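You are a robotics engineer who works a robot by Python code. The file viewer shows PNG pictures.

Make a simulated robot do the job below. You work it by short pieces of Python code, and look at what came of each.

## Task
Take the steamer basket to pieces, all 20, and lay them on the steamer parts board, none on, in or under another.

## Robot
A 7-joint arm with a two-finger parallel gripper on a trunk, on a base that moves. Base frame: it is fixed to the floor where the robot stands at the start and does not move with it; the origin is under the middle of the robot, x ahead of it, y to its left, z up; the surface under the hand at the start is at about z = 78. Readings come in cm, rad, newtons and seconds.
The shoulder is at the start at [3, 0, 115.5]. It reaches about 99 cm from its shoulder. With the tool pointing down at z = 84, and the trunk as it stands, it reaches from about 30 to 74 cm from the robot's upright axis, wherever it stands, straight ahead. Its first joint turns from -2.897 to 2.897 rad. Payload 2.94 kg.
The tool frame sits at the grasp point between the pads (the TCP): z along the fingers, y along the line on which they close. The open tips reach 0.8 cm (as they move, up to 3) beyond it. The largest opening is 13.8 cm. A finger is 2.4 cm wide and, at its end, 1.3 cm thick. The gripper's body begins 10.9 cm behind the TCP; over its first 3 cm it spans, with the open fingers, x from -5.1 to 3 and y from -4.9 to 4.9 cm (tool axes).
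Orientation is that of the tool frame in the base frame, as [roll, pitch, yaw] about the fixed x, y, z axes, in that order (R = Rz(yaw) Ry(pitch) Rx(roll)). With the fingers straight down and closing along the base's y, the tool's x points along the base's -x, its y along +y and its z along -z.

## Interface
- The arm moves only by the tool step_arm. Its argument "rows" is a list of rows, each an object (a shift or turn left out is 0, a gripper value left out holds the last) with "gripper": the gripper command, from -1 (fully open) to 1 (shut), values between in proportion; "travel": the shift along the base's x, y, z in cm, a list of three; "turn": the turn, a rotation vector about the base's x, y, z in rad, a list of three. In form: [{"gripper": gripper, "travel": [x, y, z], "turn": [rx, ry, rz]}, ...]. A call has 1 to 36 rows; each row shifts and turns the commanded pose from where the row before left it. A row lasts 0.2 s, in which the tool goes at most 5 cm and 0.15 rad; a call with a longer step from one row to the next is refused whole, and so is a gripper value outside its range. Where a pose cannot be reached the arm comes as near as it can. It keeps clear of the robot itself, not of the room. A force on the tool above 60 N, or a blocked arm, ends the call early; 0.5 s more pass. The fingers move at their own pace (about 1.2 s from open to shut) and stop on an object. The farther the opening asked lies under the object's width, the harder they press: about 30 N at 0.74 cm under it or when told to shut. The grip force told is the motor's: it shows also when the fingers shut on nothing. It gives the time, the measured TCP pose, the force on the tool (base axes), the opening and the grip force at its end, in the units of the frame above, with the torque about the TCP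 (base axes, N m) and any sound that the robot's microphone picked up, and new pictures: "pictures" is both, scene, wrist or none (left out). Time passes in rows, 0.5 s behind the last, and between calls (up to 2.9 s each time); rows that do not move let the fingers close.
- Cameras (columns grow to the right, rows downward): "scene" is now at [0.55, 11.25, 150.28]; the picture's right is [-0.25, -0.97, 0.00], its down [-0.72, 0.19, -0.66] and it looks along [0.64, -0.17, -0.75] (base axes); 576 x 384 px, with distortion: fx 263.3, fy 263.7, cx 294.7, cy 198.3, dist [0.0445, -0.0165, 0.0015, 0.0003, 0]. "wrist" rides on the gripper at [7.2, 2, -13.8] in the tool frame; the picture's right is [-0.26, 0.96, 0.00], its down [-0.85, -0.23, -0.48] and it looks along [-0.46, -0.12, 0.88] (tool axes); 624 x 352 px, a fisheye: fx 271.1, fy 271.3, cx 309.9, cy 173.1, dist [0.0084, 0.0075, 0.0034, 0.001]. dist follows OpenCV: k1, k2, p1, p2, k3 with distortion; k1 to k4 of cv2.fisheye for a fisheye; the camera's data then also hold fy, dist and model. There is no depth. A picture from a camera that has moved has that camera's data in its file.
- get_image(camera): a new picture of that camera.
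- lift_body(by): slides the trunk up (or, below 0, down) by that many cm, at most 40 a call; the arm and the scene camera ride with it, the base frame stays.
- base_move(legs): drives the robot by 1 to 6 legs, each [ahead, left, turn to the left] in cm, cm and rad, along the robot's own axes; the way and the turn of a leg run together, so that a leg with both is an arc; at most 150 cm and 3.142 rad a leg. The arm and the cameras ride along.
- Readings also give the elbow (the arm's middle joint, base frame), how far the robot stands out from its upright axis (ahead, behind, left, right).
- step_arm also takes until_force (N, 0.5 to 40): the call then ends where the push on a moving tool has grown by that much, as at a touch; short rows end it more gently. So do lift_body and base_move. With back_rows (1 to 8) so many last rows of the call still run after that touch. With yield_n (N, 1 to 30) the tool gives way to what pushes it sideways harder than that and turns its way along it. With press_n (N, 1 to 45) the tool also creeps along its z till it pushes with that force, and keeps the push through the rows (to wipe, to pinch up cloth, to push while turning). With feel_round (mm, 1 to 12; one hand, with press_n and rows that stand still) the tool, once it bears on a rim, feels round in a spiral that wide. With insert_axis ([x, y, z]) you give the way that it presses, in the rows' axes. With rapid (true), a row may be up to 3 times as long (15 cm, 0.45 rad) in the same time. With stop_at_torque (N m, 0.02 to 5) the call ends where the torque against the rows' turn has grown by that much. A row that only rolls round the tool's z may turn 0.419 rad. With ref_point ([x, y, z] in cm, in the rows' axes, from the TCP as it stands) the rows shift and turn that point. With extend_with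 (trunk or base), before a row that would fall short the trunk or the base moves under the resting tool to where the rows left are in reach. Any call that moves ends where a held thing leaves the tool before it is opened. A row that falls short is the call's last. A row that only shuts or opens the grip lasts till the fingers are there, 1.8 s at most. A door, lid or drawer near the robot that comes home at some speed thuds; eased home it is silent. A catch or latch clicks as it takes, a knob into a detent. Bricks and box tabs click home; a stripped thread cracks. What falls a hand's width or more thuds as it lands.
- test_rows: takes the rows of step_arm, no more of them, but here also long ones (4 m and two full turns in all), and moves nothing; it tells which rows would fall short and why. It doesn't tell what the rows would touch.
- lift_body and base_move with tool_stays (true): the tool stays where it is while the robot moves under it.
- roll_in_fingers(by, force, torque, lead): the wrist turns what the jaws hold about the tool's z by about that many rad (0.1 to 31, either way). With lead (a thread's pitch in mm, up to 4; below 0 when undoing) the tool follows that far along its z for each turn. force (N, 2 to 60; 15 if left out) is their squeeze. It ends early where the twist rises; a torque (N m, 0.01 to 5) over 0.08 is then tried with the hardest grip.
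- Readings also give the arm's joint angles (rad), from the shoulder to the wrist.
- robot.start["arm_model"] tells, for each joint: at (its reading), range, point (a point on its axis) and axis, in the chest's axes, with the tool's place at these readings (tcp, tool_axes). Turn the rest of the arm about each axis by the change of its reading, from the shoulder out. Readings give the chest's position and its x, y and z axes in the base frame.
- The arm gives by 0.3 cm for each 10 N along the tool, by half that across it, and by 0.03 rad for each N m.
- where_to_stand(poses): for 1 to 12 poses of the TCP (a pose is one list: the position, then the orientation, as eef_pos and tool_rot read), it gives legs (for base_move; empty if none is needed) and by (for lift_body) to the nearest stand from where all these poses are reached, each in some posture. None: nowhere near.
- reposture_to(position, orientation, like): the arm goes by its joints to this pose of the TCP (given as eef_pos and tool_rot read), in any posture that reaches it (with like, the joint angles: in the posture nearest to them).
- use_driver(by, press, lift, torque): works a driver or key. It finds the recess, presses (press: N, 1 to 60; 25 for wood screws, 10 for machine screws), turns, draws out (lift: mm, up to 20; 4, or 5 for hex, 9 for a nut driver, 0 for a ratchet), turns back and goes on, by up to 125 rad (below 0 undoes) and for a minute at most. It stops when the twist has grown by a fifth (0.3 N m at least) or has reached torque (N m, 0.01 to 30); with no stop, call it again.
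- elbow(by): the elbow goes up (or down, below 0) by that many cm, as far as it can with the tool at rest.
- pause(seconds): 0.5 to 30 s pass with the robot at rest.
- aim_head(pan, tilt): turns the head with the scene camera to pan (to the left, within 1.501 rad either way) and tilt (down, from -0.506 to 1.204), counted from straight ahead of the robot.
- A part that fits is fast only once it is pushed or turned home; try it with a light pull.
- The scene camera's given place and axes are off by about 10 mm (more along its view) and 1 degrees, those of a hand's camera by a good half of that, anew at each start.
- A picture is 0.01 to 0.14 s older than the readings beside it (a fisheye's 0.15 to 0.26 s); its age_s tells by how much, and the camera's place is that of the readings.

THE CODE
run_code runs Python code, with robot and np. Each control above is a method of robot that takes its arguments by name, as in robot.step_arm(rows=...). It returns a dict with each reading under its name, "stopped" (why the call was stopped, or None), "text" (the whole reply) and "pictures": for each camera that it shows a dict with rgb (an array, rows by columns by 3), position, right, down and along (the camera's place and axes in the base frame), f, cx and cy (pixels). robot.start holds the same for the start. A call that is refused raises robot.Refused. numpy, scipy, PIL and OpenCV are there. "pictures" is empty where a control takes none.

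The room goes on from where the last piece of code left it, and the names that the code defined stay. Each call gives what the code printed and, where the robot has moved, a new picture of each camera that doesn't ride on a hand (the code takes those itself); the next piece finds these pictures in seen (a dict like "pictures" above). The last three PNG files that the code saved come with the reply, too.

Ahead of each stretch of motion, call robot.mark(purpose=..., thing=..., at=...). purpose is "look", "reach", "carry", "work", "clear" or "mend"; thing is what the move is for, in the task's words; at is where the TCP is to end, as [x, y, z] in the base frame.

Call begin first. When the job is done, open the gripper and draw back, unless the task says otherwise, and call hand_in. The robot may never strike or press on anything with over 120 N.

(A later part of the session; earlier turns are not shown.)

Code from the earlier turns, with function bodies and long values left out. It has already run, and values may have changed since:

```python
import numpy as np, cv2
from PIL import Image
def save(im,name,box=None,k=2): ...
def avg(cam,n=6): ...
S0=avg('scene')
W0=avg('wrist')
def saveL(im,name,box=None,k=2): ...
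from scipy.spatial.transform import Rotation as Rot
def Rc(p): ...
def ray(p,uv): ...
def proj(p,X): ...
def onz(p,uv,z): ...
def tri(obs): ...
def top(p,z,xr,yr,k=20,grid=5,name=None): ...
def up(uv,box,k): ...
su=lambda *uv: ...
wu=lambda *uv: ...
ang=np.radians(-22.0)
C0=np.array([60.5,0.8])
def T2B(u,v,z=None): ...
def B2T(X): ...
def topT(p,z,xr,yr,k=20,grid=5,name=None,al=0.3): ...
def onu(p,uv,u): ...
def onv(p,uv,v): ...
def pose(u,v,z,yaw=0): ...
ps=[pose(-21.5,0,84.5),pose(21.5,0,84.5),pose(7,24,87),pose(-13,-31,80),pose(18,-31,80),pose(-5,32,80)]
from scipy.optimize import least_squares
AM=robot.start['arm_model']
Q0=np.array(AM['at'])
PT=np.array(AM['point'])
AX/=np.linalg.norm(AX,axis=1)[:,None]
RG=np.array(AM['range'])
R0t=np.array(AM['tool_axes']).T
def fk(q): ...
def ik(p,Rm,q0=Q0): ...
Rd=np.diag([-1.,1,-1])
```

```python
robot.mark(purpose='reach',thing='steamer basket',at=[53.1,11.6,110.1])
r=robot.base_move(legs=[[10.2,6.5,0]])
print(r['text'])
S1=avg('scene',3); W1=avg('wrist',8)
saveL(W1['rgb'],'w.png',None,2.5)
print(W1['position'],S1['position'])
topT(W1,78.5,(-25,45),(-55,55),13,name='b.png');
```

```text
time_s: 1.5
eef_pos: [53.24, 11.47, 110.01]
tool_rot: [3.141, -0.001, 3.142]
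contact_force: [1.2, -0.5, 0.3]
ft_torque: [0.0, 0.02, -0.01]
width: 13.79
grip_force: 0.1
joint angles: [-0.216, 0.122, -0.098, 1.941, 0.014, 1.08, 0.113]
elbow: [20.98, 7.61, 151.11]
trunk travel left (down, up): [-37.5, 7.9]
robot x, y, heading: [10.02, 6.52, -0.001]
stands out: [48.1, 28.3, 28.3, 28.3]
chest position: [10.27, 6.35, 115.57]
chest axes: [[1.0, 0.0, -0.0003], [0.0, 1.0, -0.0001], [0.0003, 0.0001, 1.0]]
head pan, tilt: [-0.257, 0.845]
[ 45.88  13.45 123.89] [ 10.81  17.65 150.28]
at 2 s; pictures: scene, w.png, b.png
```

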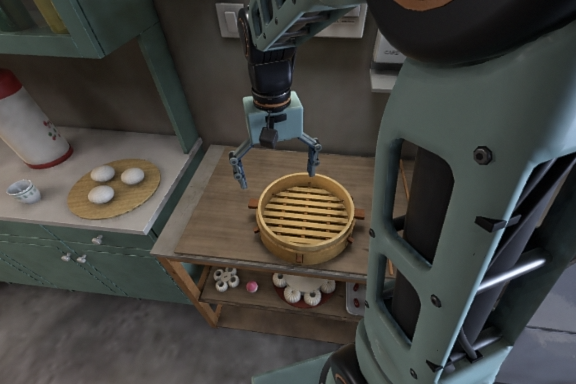

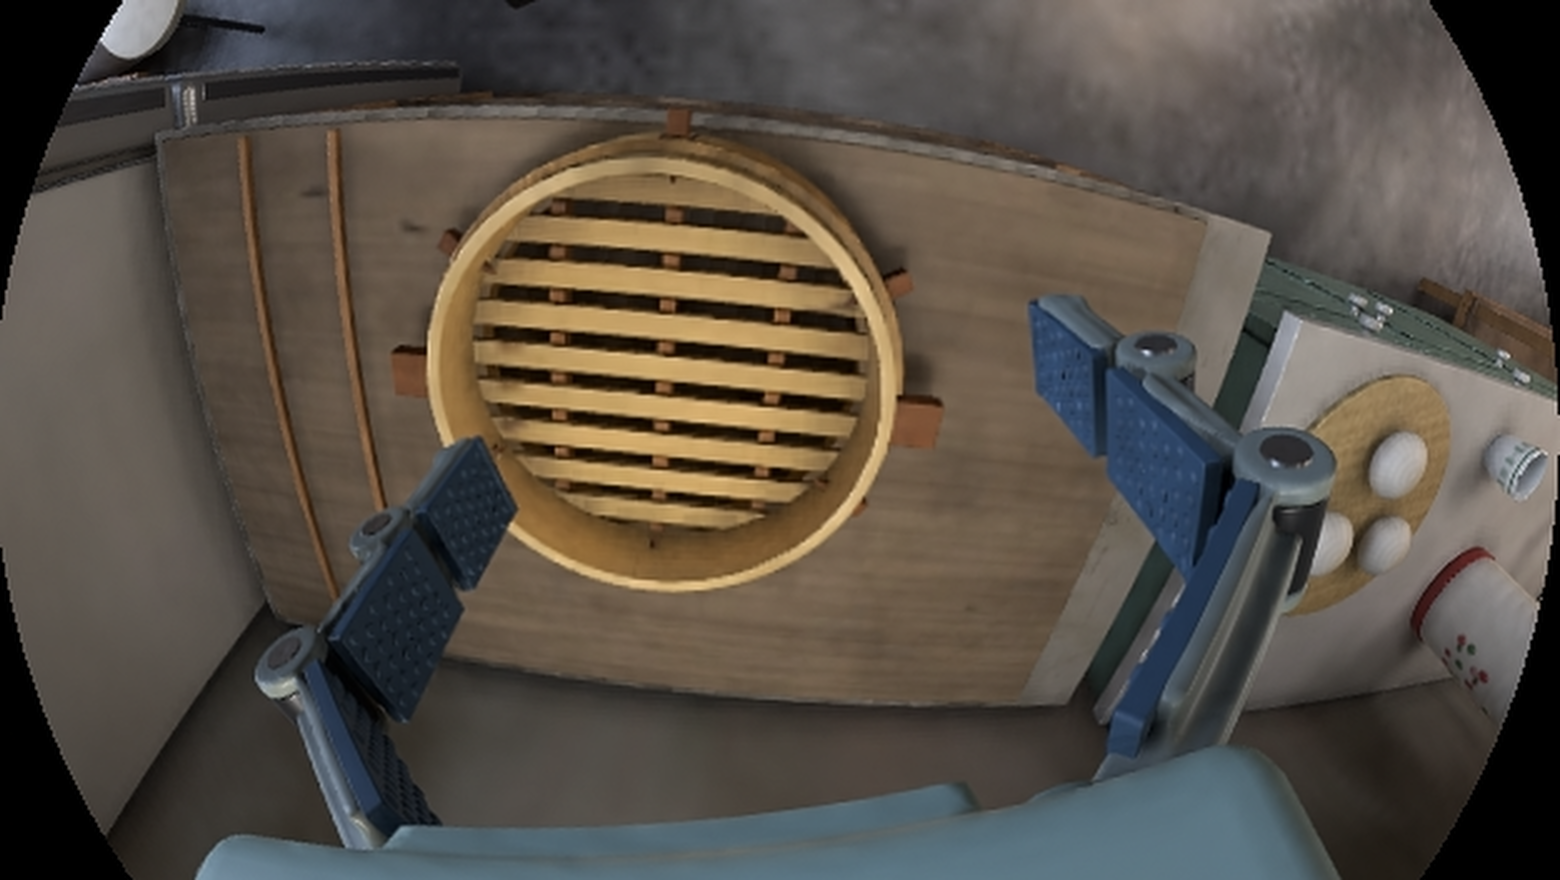

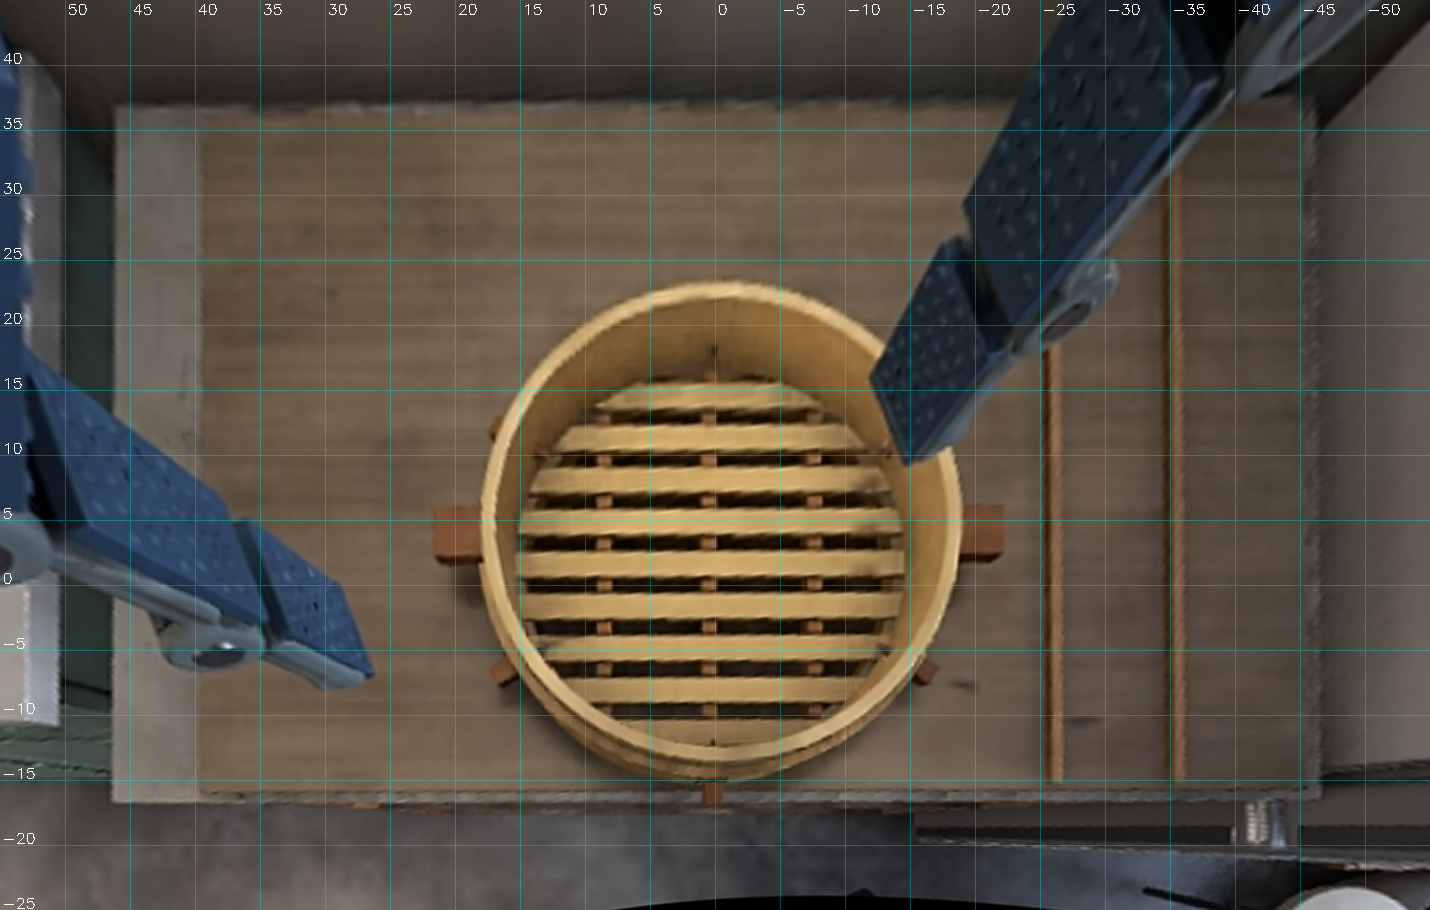

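```python
from scipy.spatial.transform import Slerp
ST={'r':r,'w':13.8}; LOG=[]; VIEWS={}
def Ryaw(yaw,lean=None):
    R=Rot.from_euler('z',ang+np.radians(yaw)).as_matrix()@Rd
    if lean is not None: R=Rot.from_rotvec(lean).as_matrix()@R
    return R
def cur():
    r=ST['r']; return np.array(r['eef_pos'],float),Rot.from_euler('xyz',r['tool_rot']).as_matrix()
def curT():
    p,R=cur(); y=R[:,1]; return B2T(p),np.degrees(np.arctan2(-y[0],y[1])-ang)
def gcmd(w): return float(np.clip(1-2*w/13.8,-1,1))
def plan(wps,vmax=4.5,wmax=0.14,blend=3.0,ease=True,start=None):
    """wps: (u,v,z,yaw[,width]); tool straight down. returns rows"""
    p0,R0=cur() if start is None else start
    y=R0[:,1]; y0=np.degrees(np.arctan2(-y[0],y[1])-ang)
    y0=y0+360*np.round((ST.get('yaw',0)-y0)/360)
    P=[np.r_[p0,y0,ST['w']]]
    for w in wps: P.append(np.r_[T2B(w[0],w[1],w[2]),w[3],w[4] if len(w)>4 else P[-1][4]])
    P=np.array(P); D=[P[0]]
    for i in range(1,len(P)):
        if i<len(P)-1:
            a=np.linalg.norm(P[i,:3]-P[i-1,:3]); b=np.linalg.norm(P[i+1,:3]-P[i,:3]); bl=blend[i-1] if np.ndim(blend) else blend
            A=P[i]+(P[i-1]-P[i])*min(0.5,bl/max(a,1e-6)); B=P[i]+(P[i+1]-P[i])*min(0.5,bl/max(b,1e-6))
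            D+=list(np.linspace(D[-1],A,30)[1:]); D+=[(1-t)**2*A+2*t*(1-t)*P[i]+t*t*B for t in np.linspace(0,1,20)[1:]]
        else: D+=list(np.linspace(D[-1],P[i],30)[1:])
    D=np.array(D); d=np.diff(D,axis=0)
    c=np.maximum(np.maximum(np.linalg.norm(d[:,:3],axis=1)/vmax,np.abs(np.radians(d[:,3]))/wmax),1e-7); s=np.r_[0,np.cumsum(c)]; L=s[-1]
    if ease and L>1.0:
        n=int(np.ceil(L+1.6)); v=np.ones(n)
        if n>=4: v[0]=0.5; v[-1]=0.25; v[-2]=0.65
        else: v[-1]=0.5
        while v.sum()<L: v=np.insert(v,1,1.0)
    else: v=np.ones(max(1,int(np.ceil(L))))
    sk=np.r_[0,np.cumsum(v)]/v.sum()*L
    K=np.stack([np.interp(sk,s,D[:,j]) for j in range(5)],1)
    rows=[]; Rp=R0; E=Rot.from_matrix(R0@Ryaw(y0).T).as_rotvec()
    for i in range(1,len(K)):
        Rn=Rot.from_rotvec(E*(1-sk[i]/L)).as_matrix()@Ryaw(K[i,3])
        rows.append({'travel':[float(x) for x in K[i,:3]-K[i-1,:3]],'turn':[float(x) for x in Rot.from_matrix(Rn@Rp.T).as_rotvec()],'gripper':gcmd(K[i,4])}); Rp=Rn
    return rows,P[-1]
def show(r):
    p,y=curT(); print('T',p.round(2),'yaw %.1f'%y,'rp',np.round(r['tool_rot'][:2],3),'F',r['contact_force'],'tq',r['ft_torque'],'w',r['width'],'gf',r['grip_force'],'t',r['time_s'],'STOP:'+str(r['stopped']) if r['stopped'] else '')
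    known=('time_s','eef_pos','tool_rot','contact_force','ft_torque','width','grip_force','joint angles','elbow','trunk','robot x','stands','chest','head')
    for l in r['text'].split('\n'):
        if not l.startswith(known): print('   >',l)
def step(rows,**k):
    r=robot.step_arm(rows=rows,**k); ST['r']=r; LOG.append(r); show(r); return r
def go(wps,vmax=4.5,blend=3.0,ease=True,tail=[],wmax=0.14,**k):
    rows,e=plan(wps,vmax,wmax,blend,ease); rows=rows+tail
    while len(rows)>36:
        r=step(rows[:30],**k); rows=rows[30:]
        if r['stopped']: return r
    r=step(rows,**k); ST['yaw']=e[3]; ST['w']=e[4]
    for t in tail:
        if 'gripper' in t: ST['w']=(1-t['gripper'])*6.9
    return r
def grip(w,n=1):
    ST['w']=w; return step([{'gripper':gcmd(w)}]*n)
def mark(p,t,at): robot.mark(purpose=p,thing=t,at=[round(float(x),1) for x in T2B(at[0],at[1],at[2])])
def look(name,n=8):
    p=avg('wrist',n); p['tcp']=cur(); p['q']=ST['r']['joint angles']; p['w']=ST['r']['width']; VIEWS[name]=p; return p
W0['tcp']=(np.array(robot.start['eef_pos']),Rot.from_euler('xyz',robot.start['tool_rot']).as_matrix()); W1['tcp']=cur(); VIEWS['w0']=W0; VIEWS['w1']=W1
mark('reach','near peg',(-16.8,0.3,86.5))
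rows,_=plan([(-16.8,0.3,97,0,4.0)]); print(len(rows),robot.test_rows(rows=rows)['text'])
go([(-16.8,0.3,97,0,4.0)])
W2=look('w2'); saveL(W2['rgb'],'w.png',None,2.5); print(W2['position'])
```

```text
6 every row is in reach
T [-16.88   0.22  97.1 ] yaw 0.1 rp [-3.138  0.   ] F [0.0, 0.0, 0.8] tq [-0.02, -0.05, 0.04] w 4.0 gf 0.0 t 3.1 
   > joints allow a turn about the tool's z of: [3.665, -3.491]
[ 38.85  11.93 110.85]
at 3 s; pictures: scene, w.png
```

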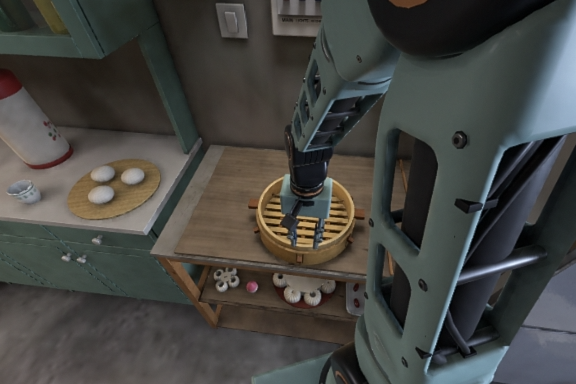

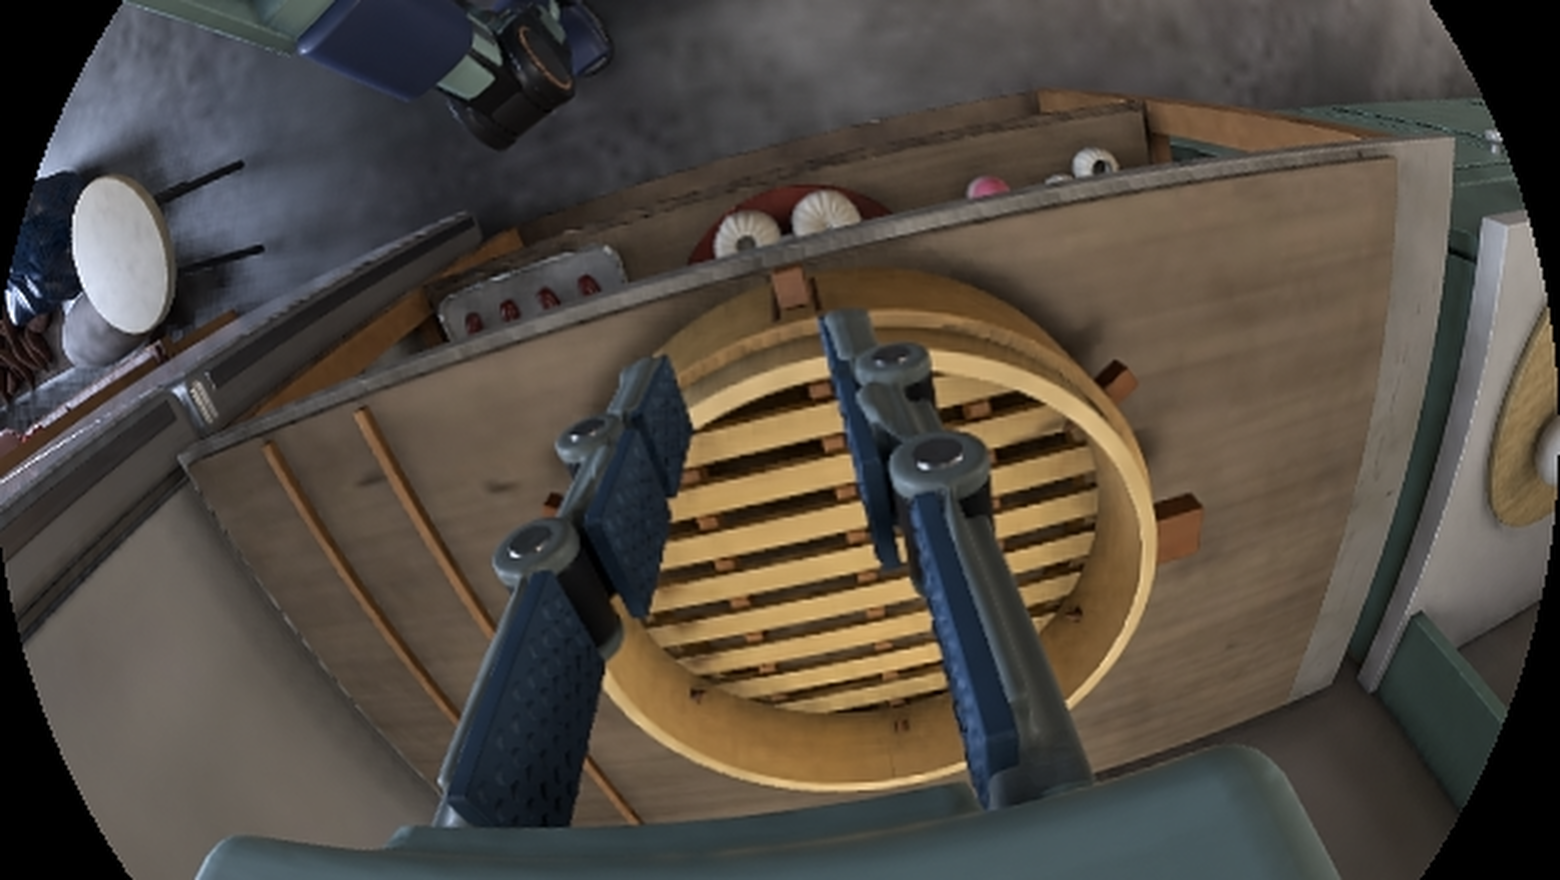

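```python
def crop(p,X,half=22,k=12,marks=None,gam=1.0):
    c=proj(p,X)[0]; x0=int(round(c[0]))-half; y0=int(round(c[1]))-half
    pad=cv2.copyMakeBorder(p['rgb'],200,200,200,200,cv2.BORDER_CONSTANT); im=pad[y0+200:y0+200+2*half,x0+200:x0+200+2*half]
    im=cv2.resize(im,None,fx=k,fy=k,interpolation=cv2.INTER_CUBIC)
    if gam!=1: im=(255*(im/255.)**gam).astype(np.uint8)
    for t in range((x0//10+1)*10,x0+2*half,10):
        xx=int((t-x0+0.5)*k); cv2.line(im,(xx,0),(xx,8),(0,255,255),1); cv2.putText(im,str(t),(xx-12,22),0,0.45,(0,255,255),1)
    for t in range((y0//10+1)*10,y0+2*half,10):
        yy=int((t-y0+0.5)*k); cv2.line(im,(0,yy),(8,yy),(0,255,255),1); cv2.putText(im,str(t),(10,yy+4),0,0.45,(0,255,255),1)
    if marks is not None:
        for m in marks:
            q=((proj(p,m)-[x0,y0]+0.5)*k)
            if len(q)==1: cv2.circle(im,tuple(int(v) for v in q[0]),3,(255,0,0),-1)
            else: cv2.polylines(im,[np.round(q).astype(np.int32)],False,(0,255,0),1,cv2.LINE_AA)
    return im,(x0,y0)
def sheet(ims,name,cols=3):
    while len(ims)%cols: ims.append(np.zeros_like(ims[0]))
    Image.fromarray(np.vstack([np.hstack(ims[i:i+cols]) for i in range(0,len(ims),cols)])).save(name)
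ims=[]
for X in (T2B(-15.5,0.3,84.5),T2B(-8,14,84.5),T2B(0,16.5,87.5)):
    for p in (W0,W1,W2):
        im,o=crop(p,X,20,12); ims.append(im); print(o,end=' ')
    print()
sheet(ims,'a.png')
```

```text
(308, 88) (246, 33) (295, 107) 
(381, 143) (332, 94) (424, 141) 
(387, 193) (341, 151) (450, 202)
at 3 s; pictures: a.png
```

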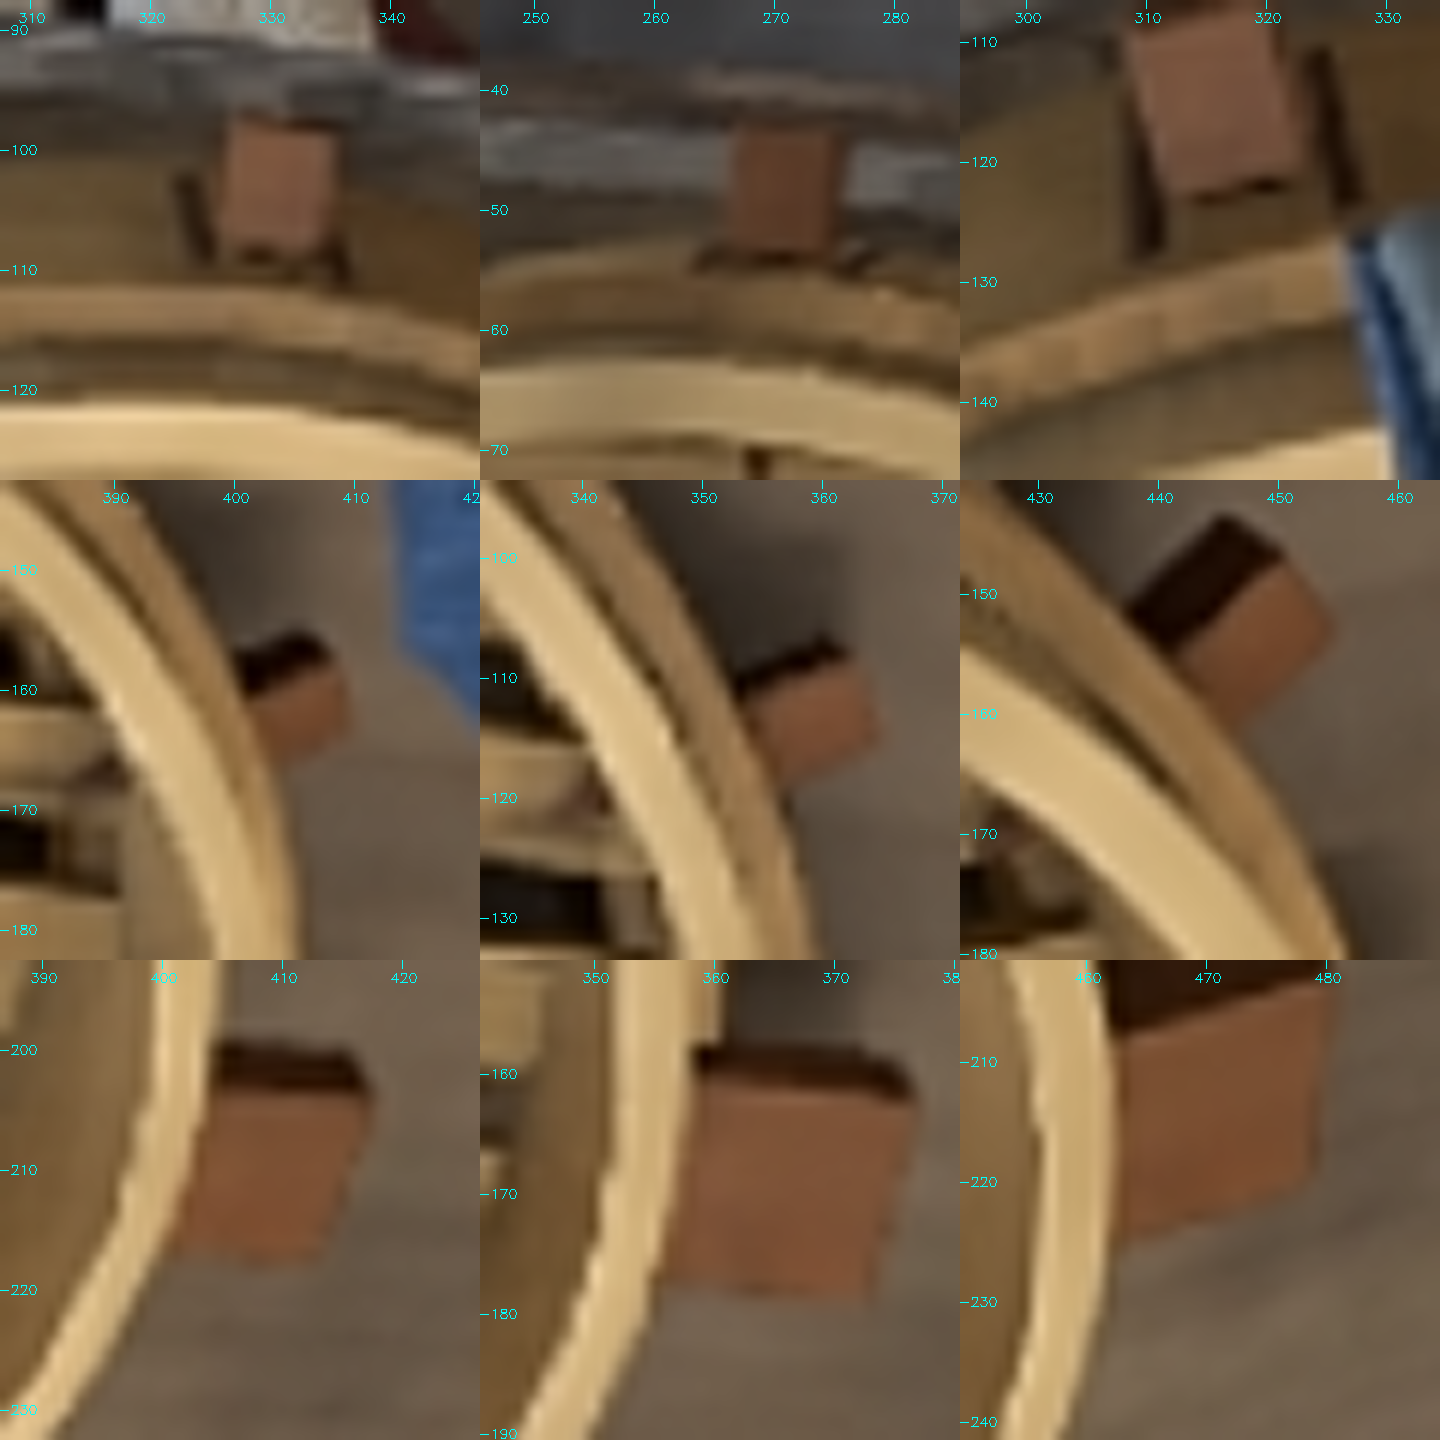

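```python
O=[[(308,88),(246,33),(295,107)],[(381,143),(332,94),(424,141)],[(387,193),(341,151),(450,202)]]
def pk(r,c,x,y): return np.array(O[r][c])+(np.array([x,y])+0.5)/12-0.5
FE={'N_o1':(0,[(228,122),(257,125),(165,35)]),'N_o2':(0,[(338,130),(362,130),(308,-3)]),'N_i1':(0,[(218,240),(250,250),(212,195)]),'N_i2':(0,[(322,252),(353,255),(345,172)]),
'NL_o1':(1,[(335,188),(370,180),(325,80)]),'NL_o2':(1,[(352,242),(402,260),(378,152)]),'NL_b':(1,[(305,150),(348,155),(268,33)]),
'EL_1':(2,[(376,138),(438,143),(388,12)]),'EL_2':(2,[(320,305),(392,345),(352,225)])}
OBS={n:[(k,pk(rr,c,*xy[c])) for c,k in enumerate(('w0','w1','w2'))] for n,(rr,xy) in FE.items()}
for n,o in OBS.items():
    X,e=tri([(VIEWS[k],uv) for k,uv in o]); print(n,B2T(X).round(2),e)
from scipy.ndimage import map_coordinates, gaussian_filter
def circ(cu,cv_,r,z,a0=0,a1=360,n=121):
    a=np.radians(np.linspace(a0,a1,n)); return T2B(cu+r*np.cos(a),cv_+r*np.sin(a),z)
def overlay(p,curves,name,box=None,k=4,gam=1):
    if box is None: box=(0,0,p['rgb'].shape[1],p['rgb'].shape[0])
    im=cv2.resize(p['rgb'][box[1]:box[3],box[0]:box[2]],None,fx=k,fy=k,interpolation=cv2.INTER_CUBIC)
    if gam!=1: im=(255*(im/255.)**gam).astype(np.uint8)
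    for m in curves:
        q=(proj(p,m)-box[:2]+0.5)*k
        if len(q)==1: cv2.circle(im,tuple(int(v) for v in q[0]),2,(255,0,0),-1)
        else: cv2.polylines(im,[np.round(q*8).astype(np.int32)],False,(0,255,0),1,cv2.LINE_AA,3)
    if name: Image.fromarray(im).save(name)
    return im
for z in (88,89,90):
    ims=[topT(p,z,(-18,18),(-18,18),13,grid=2,al=0.2) for p in (W0,W1,W2)]
    if z==88: al=[]
    al+=ims
sheet(al,'a.png')
```

```text
N_o1 [-1.688e+01  7.000e-02  8.289e+01] [array([ 0.3, -1.6]), array([-0.4,  0.6]), array([0.7, 1.3])]
N_o2 [-16.96   1.41  83.13] [array([ 0. , -1.3]), array([-0.3,  0.3]), array([0.9, 1.1])]
N_i1 [-15.32   0.13  82.91] [array([ 0.1, -1.6]), array([-0.5,  0.5]), array([1. , 1.3])]
N_i2 [-15.39   1.41  83.31] [array([-0.1, -1.3]), array([-0.7,  0.4]), array([1.5, 0.8])]
NL_o1 [-8.58 15.69 83.05] [array([ 0.2, -1.2]), array([-0.2,  0.6]), array([0.2, 0.9])]
NL_o2 [-7.56 16.37 82.83] [array([ 0.3, -0.5]), array([-0.2,  0.3]), array([-0.1,  0.4])]
NL_b [-8.6  15.62 81.81] [array([ 0.2, -1.1]), array([-0.2,  0.5]), array([0.2, 0.9])]
EL_1 [-0.87 19.23 85.61] [array([ 0.5, -0.4]), array([-0.2,  0.2]), array([-0.4,  0.4])]
EL_2 [ 2.36 19.34 85.46] [array([ 0.1, -0.6]), array([-0.3,  0.4]), array([0.4, 0.2])]
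at 3 s; pictures: a.png
```

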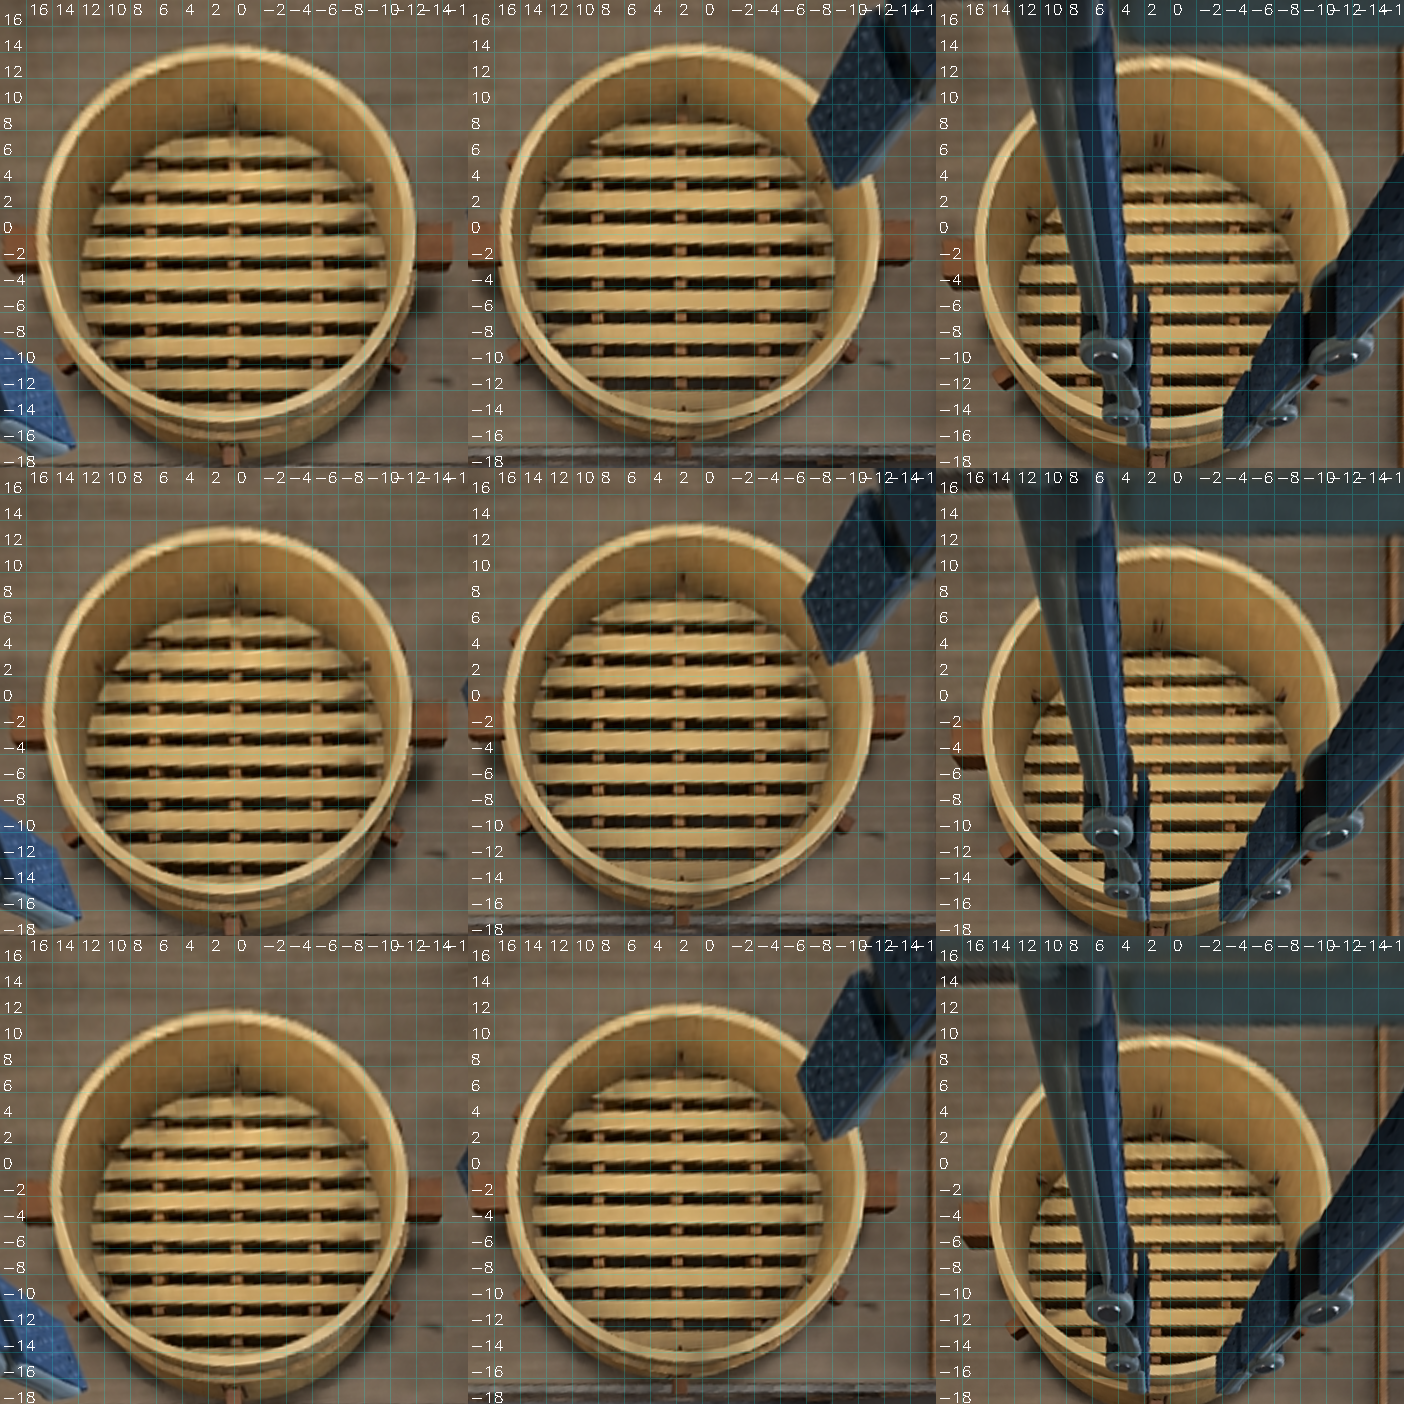

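```python
def toolpt(p,X): return p['tcp'][0]+np.array(X,float).reshape(-1,3)@p['tcp'][1].T
for k,p in VIEWS.items():
    t,R=p['tcp']; print(k,(R.T@(p['position']-t)).round(2),(Rc(p)@R).round(3).tolist())
ims=[];O2=[]
for p,w,ze in ((W1,13.79,0.8),(W2,4.0,3.0)):
    for s in (-1,1):
        pad=toolpt(p,[(1.2,s*w/2,ze),(-1.2,s*w/2,ze),(-1.2,s*w/2,ze-3),(1.2,s*w/2,ze-3),(1.2,s*w/2,ze)])
        im,o=crop(p,toolpt(p,(0,s*w/2,ze-1.5)),44,8,marks=[pad],gam=0.7); ims.append(im); O2.append(o)
print(O2); sheet(ims,'a.png',2)
```

```text
w0 [  7.24   1.98 -13.76] [[-0.263, 0.965, 0.001], [-0.849, -0.23, -0.476], [-0.459, -0.126, 0.879]]
w1 [  7.37   1.99 -13.87] [[-0.261, 0.965, -0.001], [-0.848, -0.23, -0.477], [-0.461, -0.124, 0.879]]
w2 [  7.36   1.96 -13.76] [[-0.262, 0.965, -0.002], [-0.848, -0.231, -0.476], [-0.46, -0.123, 0.879]]
[(160, 161), (383, 109), (236, 127), (297, 112)]
at 3 s; pictures: a.png
```

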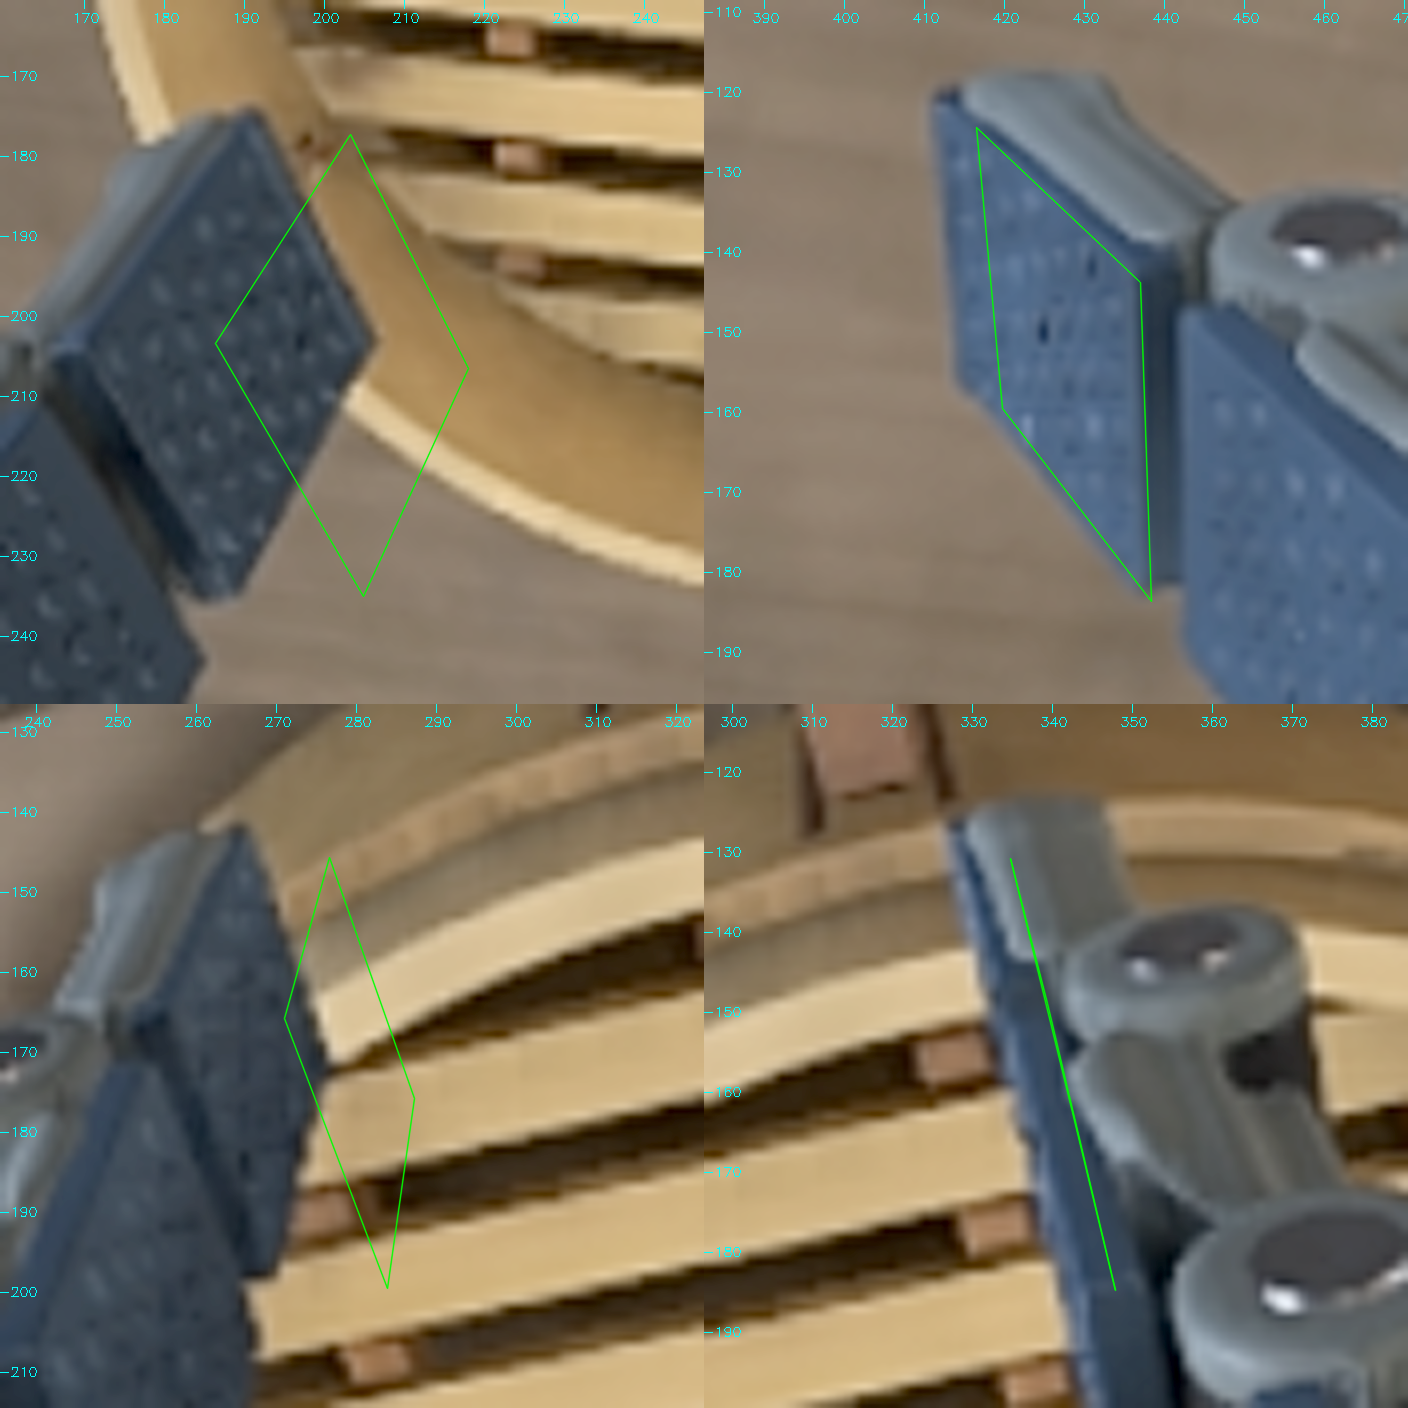

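```python
CN=np.array([7.32,1.98,-13.79]); RN=np.mean([Rc(p)@p['tcp'][1] for p in VIEWS.values()],0); u_,_,v_=np.linalg.svd(RN); RN=u_@v_
def corr(p,he,dv=None):
    """camera with corrected mounting; he=(shift in cam axes, rotvec in cam axes)"""
    q=dict(p); R=p.get('R_raw',Rc(p)); pos=p.get('p_raw',p['position']); u_,_,v_=np.linalg.svd(R); R=u_@v_
    q['R_raw']=R; q['p_raw']=pos
    q['position']=pos+he[:3]@R; Rn=Rot.from_rotvec(he[3:6]).as_matrix()@R
    if dv is not None: q['position']=q['position']+dv[:3]; Rn=Rn@Rot.from_rotvec(dv[3:6]).as_matrix().T
    q['right'],q['down'],q['along']=Rn; return q
def toolcam(he):
    p={k:W0[k] for k in ('f','fy','cx','cy','dist','model')}; p['position']=CN; p['right'],p['down'],p['along']=RN; return corr(p,he)
FING=[(13.79,1,-1,0,(191.4,174.6)),(13.79,-1,-1,0,(206.8,203.3)),(13.79,1,-1,1,(169.6,204.3)),(13.79,-1,-1,1,(189.6,235.2)),
(13.79,1,1,0,(411.1,120.7)),(13.79,-1,1,0,(413.9,156.7)),(13.79,1,1,1,(437.4,141.7)),(13.79,-1,1,1,(438.1,182.3)),
(4.0,1,-1,0,(266.2,142.1)),(4.0,-1,-1,0,(277.1,173.6)),(4.0,1,-1,1,(255.6,165.4)),(4.0,-1,-1,1,(269.9,198.3)),(4.0,1,1,0,(326.9,126.3))]
def fres(he,g):
    c=toolcam(he); X=[(sx*g[0],sy*w/2,(g[1] if w>10 else g[2])-t*g[3]) for w,sx,sy,t,_ in FING]
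    return (proj(c,X)-np.array([f[4] for f in FING])).ravel()
def edges(p,curve,pol,sr=3.0,ch=None,thr=6,mask=True):
    """subpixel edge points along normals; pol=+1: brighter on the right-hand normal"""
    q=proj(p,curve); t=np.gradient(q,axis=0); t/=np.linalg.norm(t,axis=1)[:,None]+1e-9; n=np.c_[-t[:,1],t[:,0]]
    rgb=p['rgb'].astype(float); g=gaussian_filter(rgb.mean(2) if ch is None else rgb@np.array(ch,float),0.6)
    blue=cv2.dilate(((rgb[...,2]>rgb[...,0]+4)).astype(np.uint8),np.ones((5,5))) if mask else np.zeros(g.shape)
    s=np.arange(-sr-0.5,sr+0.51,0.125); out=[]
    for i in range(len(q)):
        if not(6<q[i,0]<g.shape[1]-6 and 6<q[i,1]<g.shape[0]-6) or blue[int(q[i,1]),int(q[i,0])]: continue
        pr=np.mean([map_coordinates(g,[q[i,1]+s*n[i,1]+o*t[i,1],q[i,0]+s*n[i,0]+o*t[i,0]],order=3,prefilter=False) for o in (-1,0,1)],0)
        d=(pr[8:]-pr[:-8]); d=np.abs(d) if pol==0 else d*pol; j=np.argmax(d)
        if d[j]>thr and 0<j<len(d)-1: out.append((i,q[i]+s[4+j]*n[i],n[i]))
    return out
names=list(OBS); X0=[tri([(VIEWS[k],uv) for k,uv in OBS[n]])[0] for n in names]
def f0(x):
    he=x[:6]; g=x[6:10]; dv={'w0':x[10:16],'w1':x[16:22],'w2':x[22:28]}; P=x[28:].reshape(-1,3)
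    cams={k:corr(VIEWS[k],he,dv[k]) for k in dv}; r=[fres(he,g)/0.8,he[:3]/0.4,he[3:]/0.008,[(g[0]-1.2)/0.05,(g[1]-0.8)/0.08]]
    r+=[dv['w0'][:3]/[0.2,0.2,0.05],dv['w0'][3:]/0.002]+[dv[k][:3]/0.05 for k in ('w1','w2')]+[dv[k][3:]/0.001 for k in ('w1','w2')]
    for n,X in zip(names,P):
        for k,uv in OBS[n]: r.append((proj(cams[k],X)[0]-uv)/0.5)
    return np.concatenate(r)
so=least_squares(f0,np.r_[np.zeros(6),1.2,0.8,3,3,np.zeros(18),np.ravel(X0)]); x=so.x
HE=x[:6]; print('he',HE.round(4),'g',x[6:10].round(2),'dv',x[10:28].round(3),'cost',so.cost); print(fres(HE,x[6:10]).round(1))
for n,X in zip(names,x[28:].reshape(-1,3)): print(n,B2T(X).round(2))
print(toolcam(HE)['position'])
```

```text
he [ 0.6539  0.2826  0.5889 -0.0048  0.0033  0.0078] g [1.15 0.78 2.85 3.34] dv [-0.136  0.017  0.013  0.001 -0.    -0.001 -0.009 -0.055 -0.002 -0.001
  0.    -0.     0.018  0.054 -0.01   0.001 -0.     0.   ] cost 29.756487981853752
[-0.1 -0.4 -0.8  0.  -0.3 -0.6 -1.1  0.6  0.8 -0.8  1.7 -1.2 -2.1  0.1
 -1.1  1.2  0.4  0.2  0.3 -1.1  1.8 -0.1  1.1  1.4 -0.2  0.8]
N_o1 [-16.61   0.51  82.81]
N_o2 [-16.7    1.83  83.08]
N_i1 [-15.06   0.56  82.81]
N_i2 [-15.15   1.82  83.26]
NL_o1 [-8.47 16.01 82.84]
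NL_o2 [-7.47 16.67 82.68]
NL_b [-8.5  15.93 81.62]
EL_1 [-0.82 19.6  85.3 ]
EL_2 [ 2.44 19.74 85.06]
[  6.63793327   2.47256236 -13.40728542]
at 3 s; pictures: none, as the robot has not moved
```

```python
DV={'w0':x[10:16],'w1':x[16:22],'w2':x[22:28]}
CAM={k:corr(VIEWS[k],HE,DV[k]) for k in DV}
def line(a,b,n=40): return np.linspace(T2B(*a),T2B(*b),n)
cu,cv_,ro,ri,zt=0.6,1.0,14.7,13.9,87.0
ims=[overlay(CAM[k],[circ(cu,cv_,ro,zt),circ(cu,cv_,ri,zt),circ(cu,cv_,15.6,84.8,100,260),circ(cu,cv_,15.6,78,130,230)],None,b,4) for k,b in (('w0',(170,85,430,275)),('w1',(140,35,400,225)),('w2',(230,100,490,290)))]
sheet(ims[:2],'a.png',1); sheet(ims[2:],'b.png',1)
```

```text
at 3 s; pictures: a.png, b.png
```

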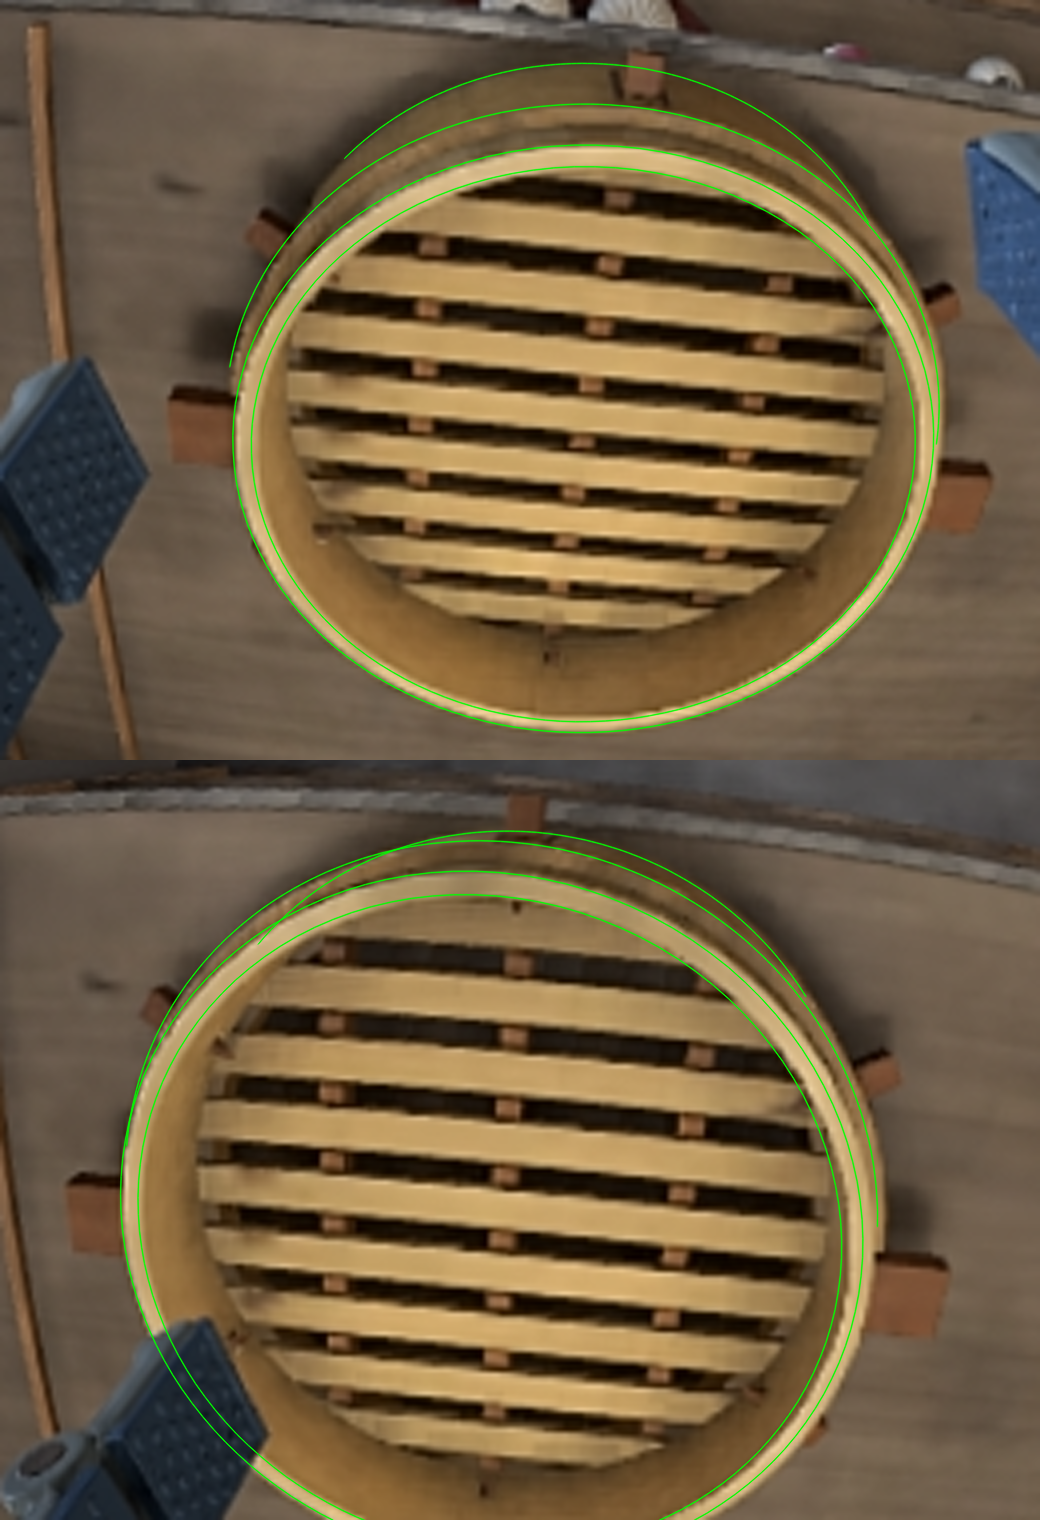

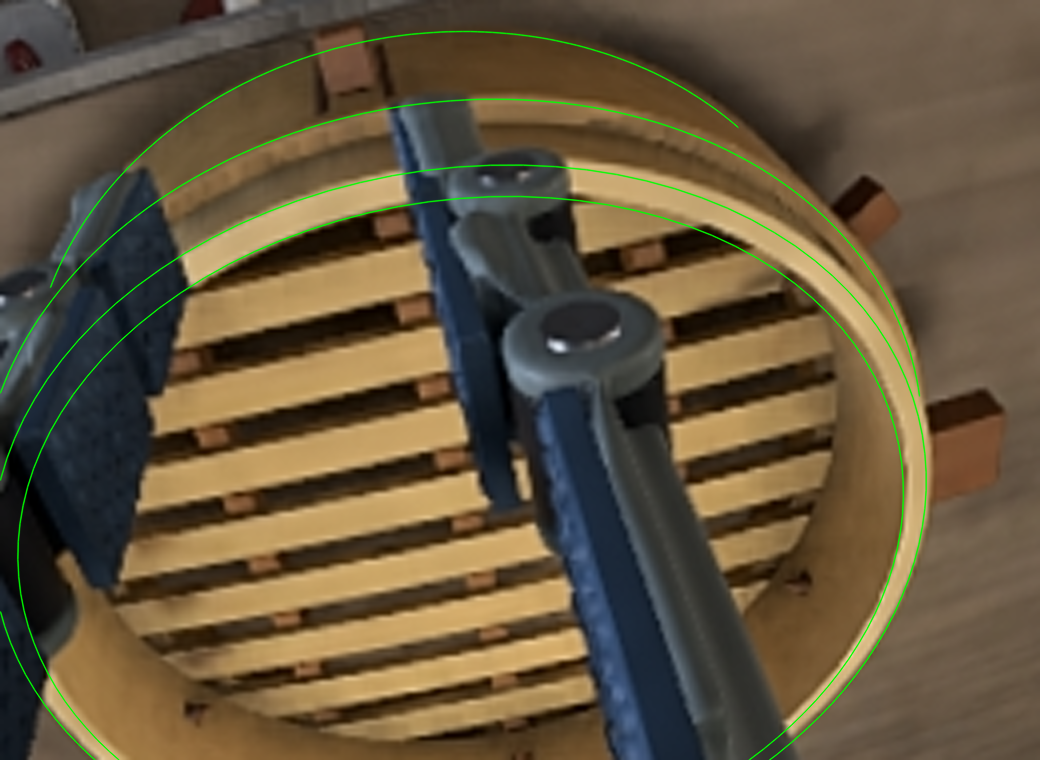

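```python
def rot2(u,v,m):  # steamer frame -> table frame
    c,s=np.cos(m['th']),np.sin(m['th']); return m['cu']+c*u-s*v,m['cv']+s*u+c*v
def sline(m,u0,v0,u1,v1,z,n=30):
    a,b=rot2(np.linspace(u0,u1,n),np.linspace(v0,v1,n),m); return T2B(a,b,z)
M=dict(cu=0.6,cv=1.0,th=0.0,ro=14.75,ri=13.9,zt=87.0,Ro=15.6,Zt=84.8,zb=77.8,r1=-25.9,r2=-35.3,rth=0.0,zr=78.6)
REDCH=(1,0,-1)
def curves(m):
    d={'ro':(circ(m['cu'],m['cv'],m['ro'],m['zt']),0,None),'ri':(circ(m['cu'],m['cv'],m['ri'],m['zt']),0,None)}
    return d
def collect(cams,m,cf,sr=2.5):
    E=[]
    for k,p in cams.items():
        for n,(c,pol,ch) in cf(m,k).items():
            e=edges(p,c,pol,sr,ch)
            if len(e)>3: E.append((k,n,np.array([i for i,_,_ in e]),np.array([q for _,q,_ in e]),np.array([q for _,_,q in e])))
    return E
def cf1(m,k):
    d={'ro':(circ(m['cu'],m['cv'],m['ro'],m['zt']),-1,None),'ri':(circ(m['cu'],m['cv'],m['ri'],m['zt'],-100,100,60),1,None)}
    return d
# polarity check
for pol in (1,-1):
    print(pol,[len(edges(CAM['w0'],circ(0.6,1,r_,87),pol,2.5,thr=15)) for r_ in (14.75,13.9)])
E=collect(CAM,M,cf1)
for k,n,i,q,nn in E:
    X=B2T(onz(CAM[k],q,87)); f=least_squares(lambda c:np.hypot(X[:,0]-c[0],X[:,1]-c[1])-c[2],[0,0,14],loss='cauchy',f_scale=0.05); print(k,n,len(i),f.x.round(2),np.median(np.abs(f.fun)).round(3))
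```

```text
1 [1, 117]
-1 [117, 16]
w0 ro 117 [ 0.53  1.16 14.7 ] 0.071
w0 ri 60 [ 0.37  1.13 13.91] 0.038
w1 ro 107 [ 0.66  1.26 14.8 ] 0.043
w1 ri 49 [ 0.57  1.24 13.98] 0.028
w2 ro 75 [ 0.17  1.07 14.71] 0.062
w2 ri 48 [ 0.04  1.09 13.89] 0.034
at 3 s; pictures: none, as the robot has not moved
```

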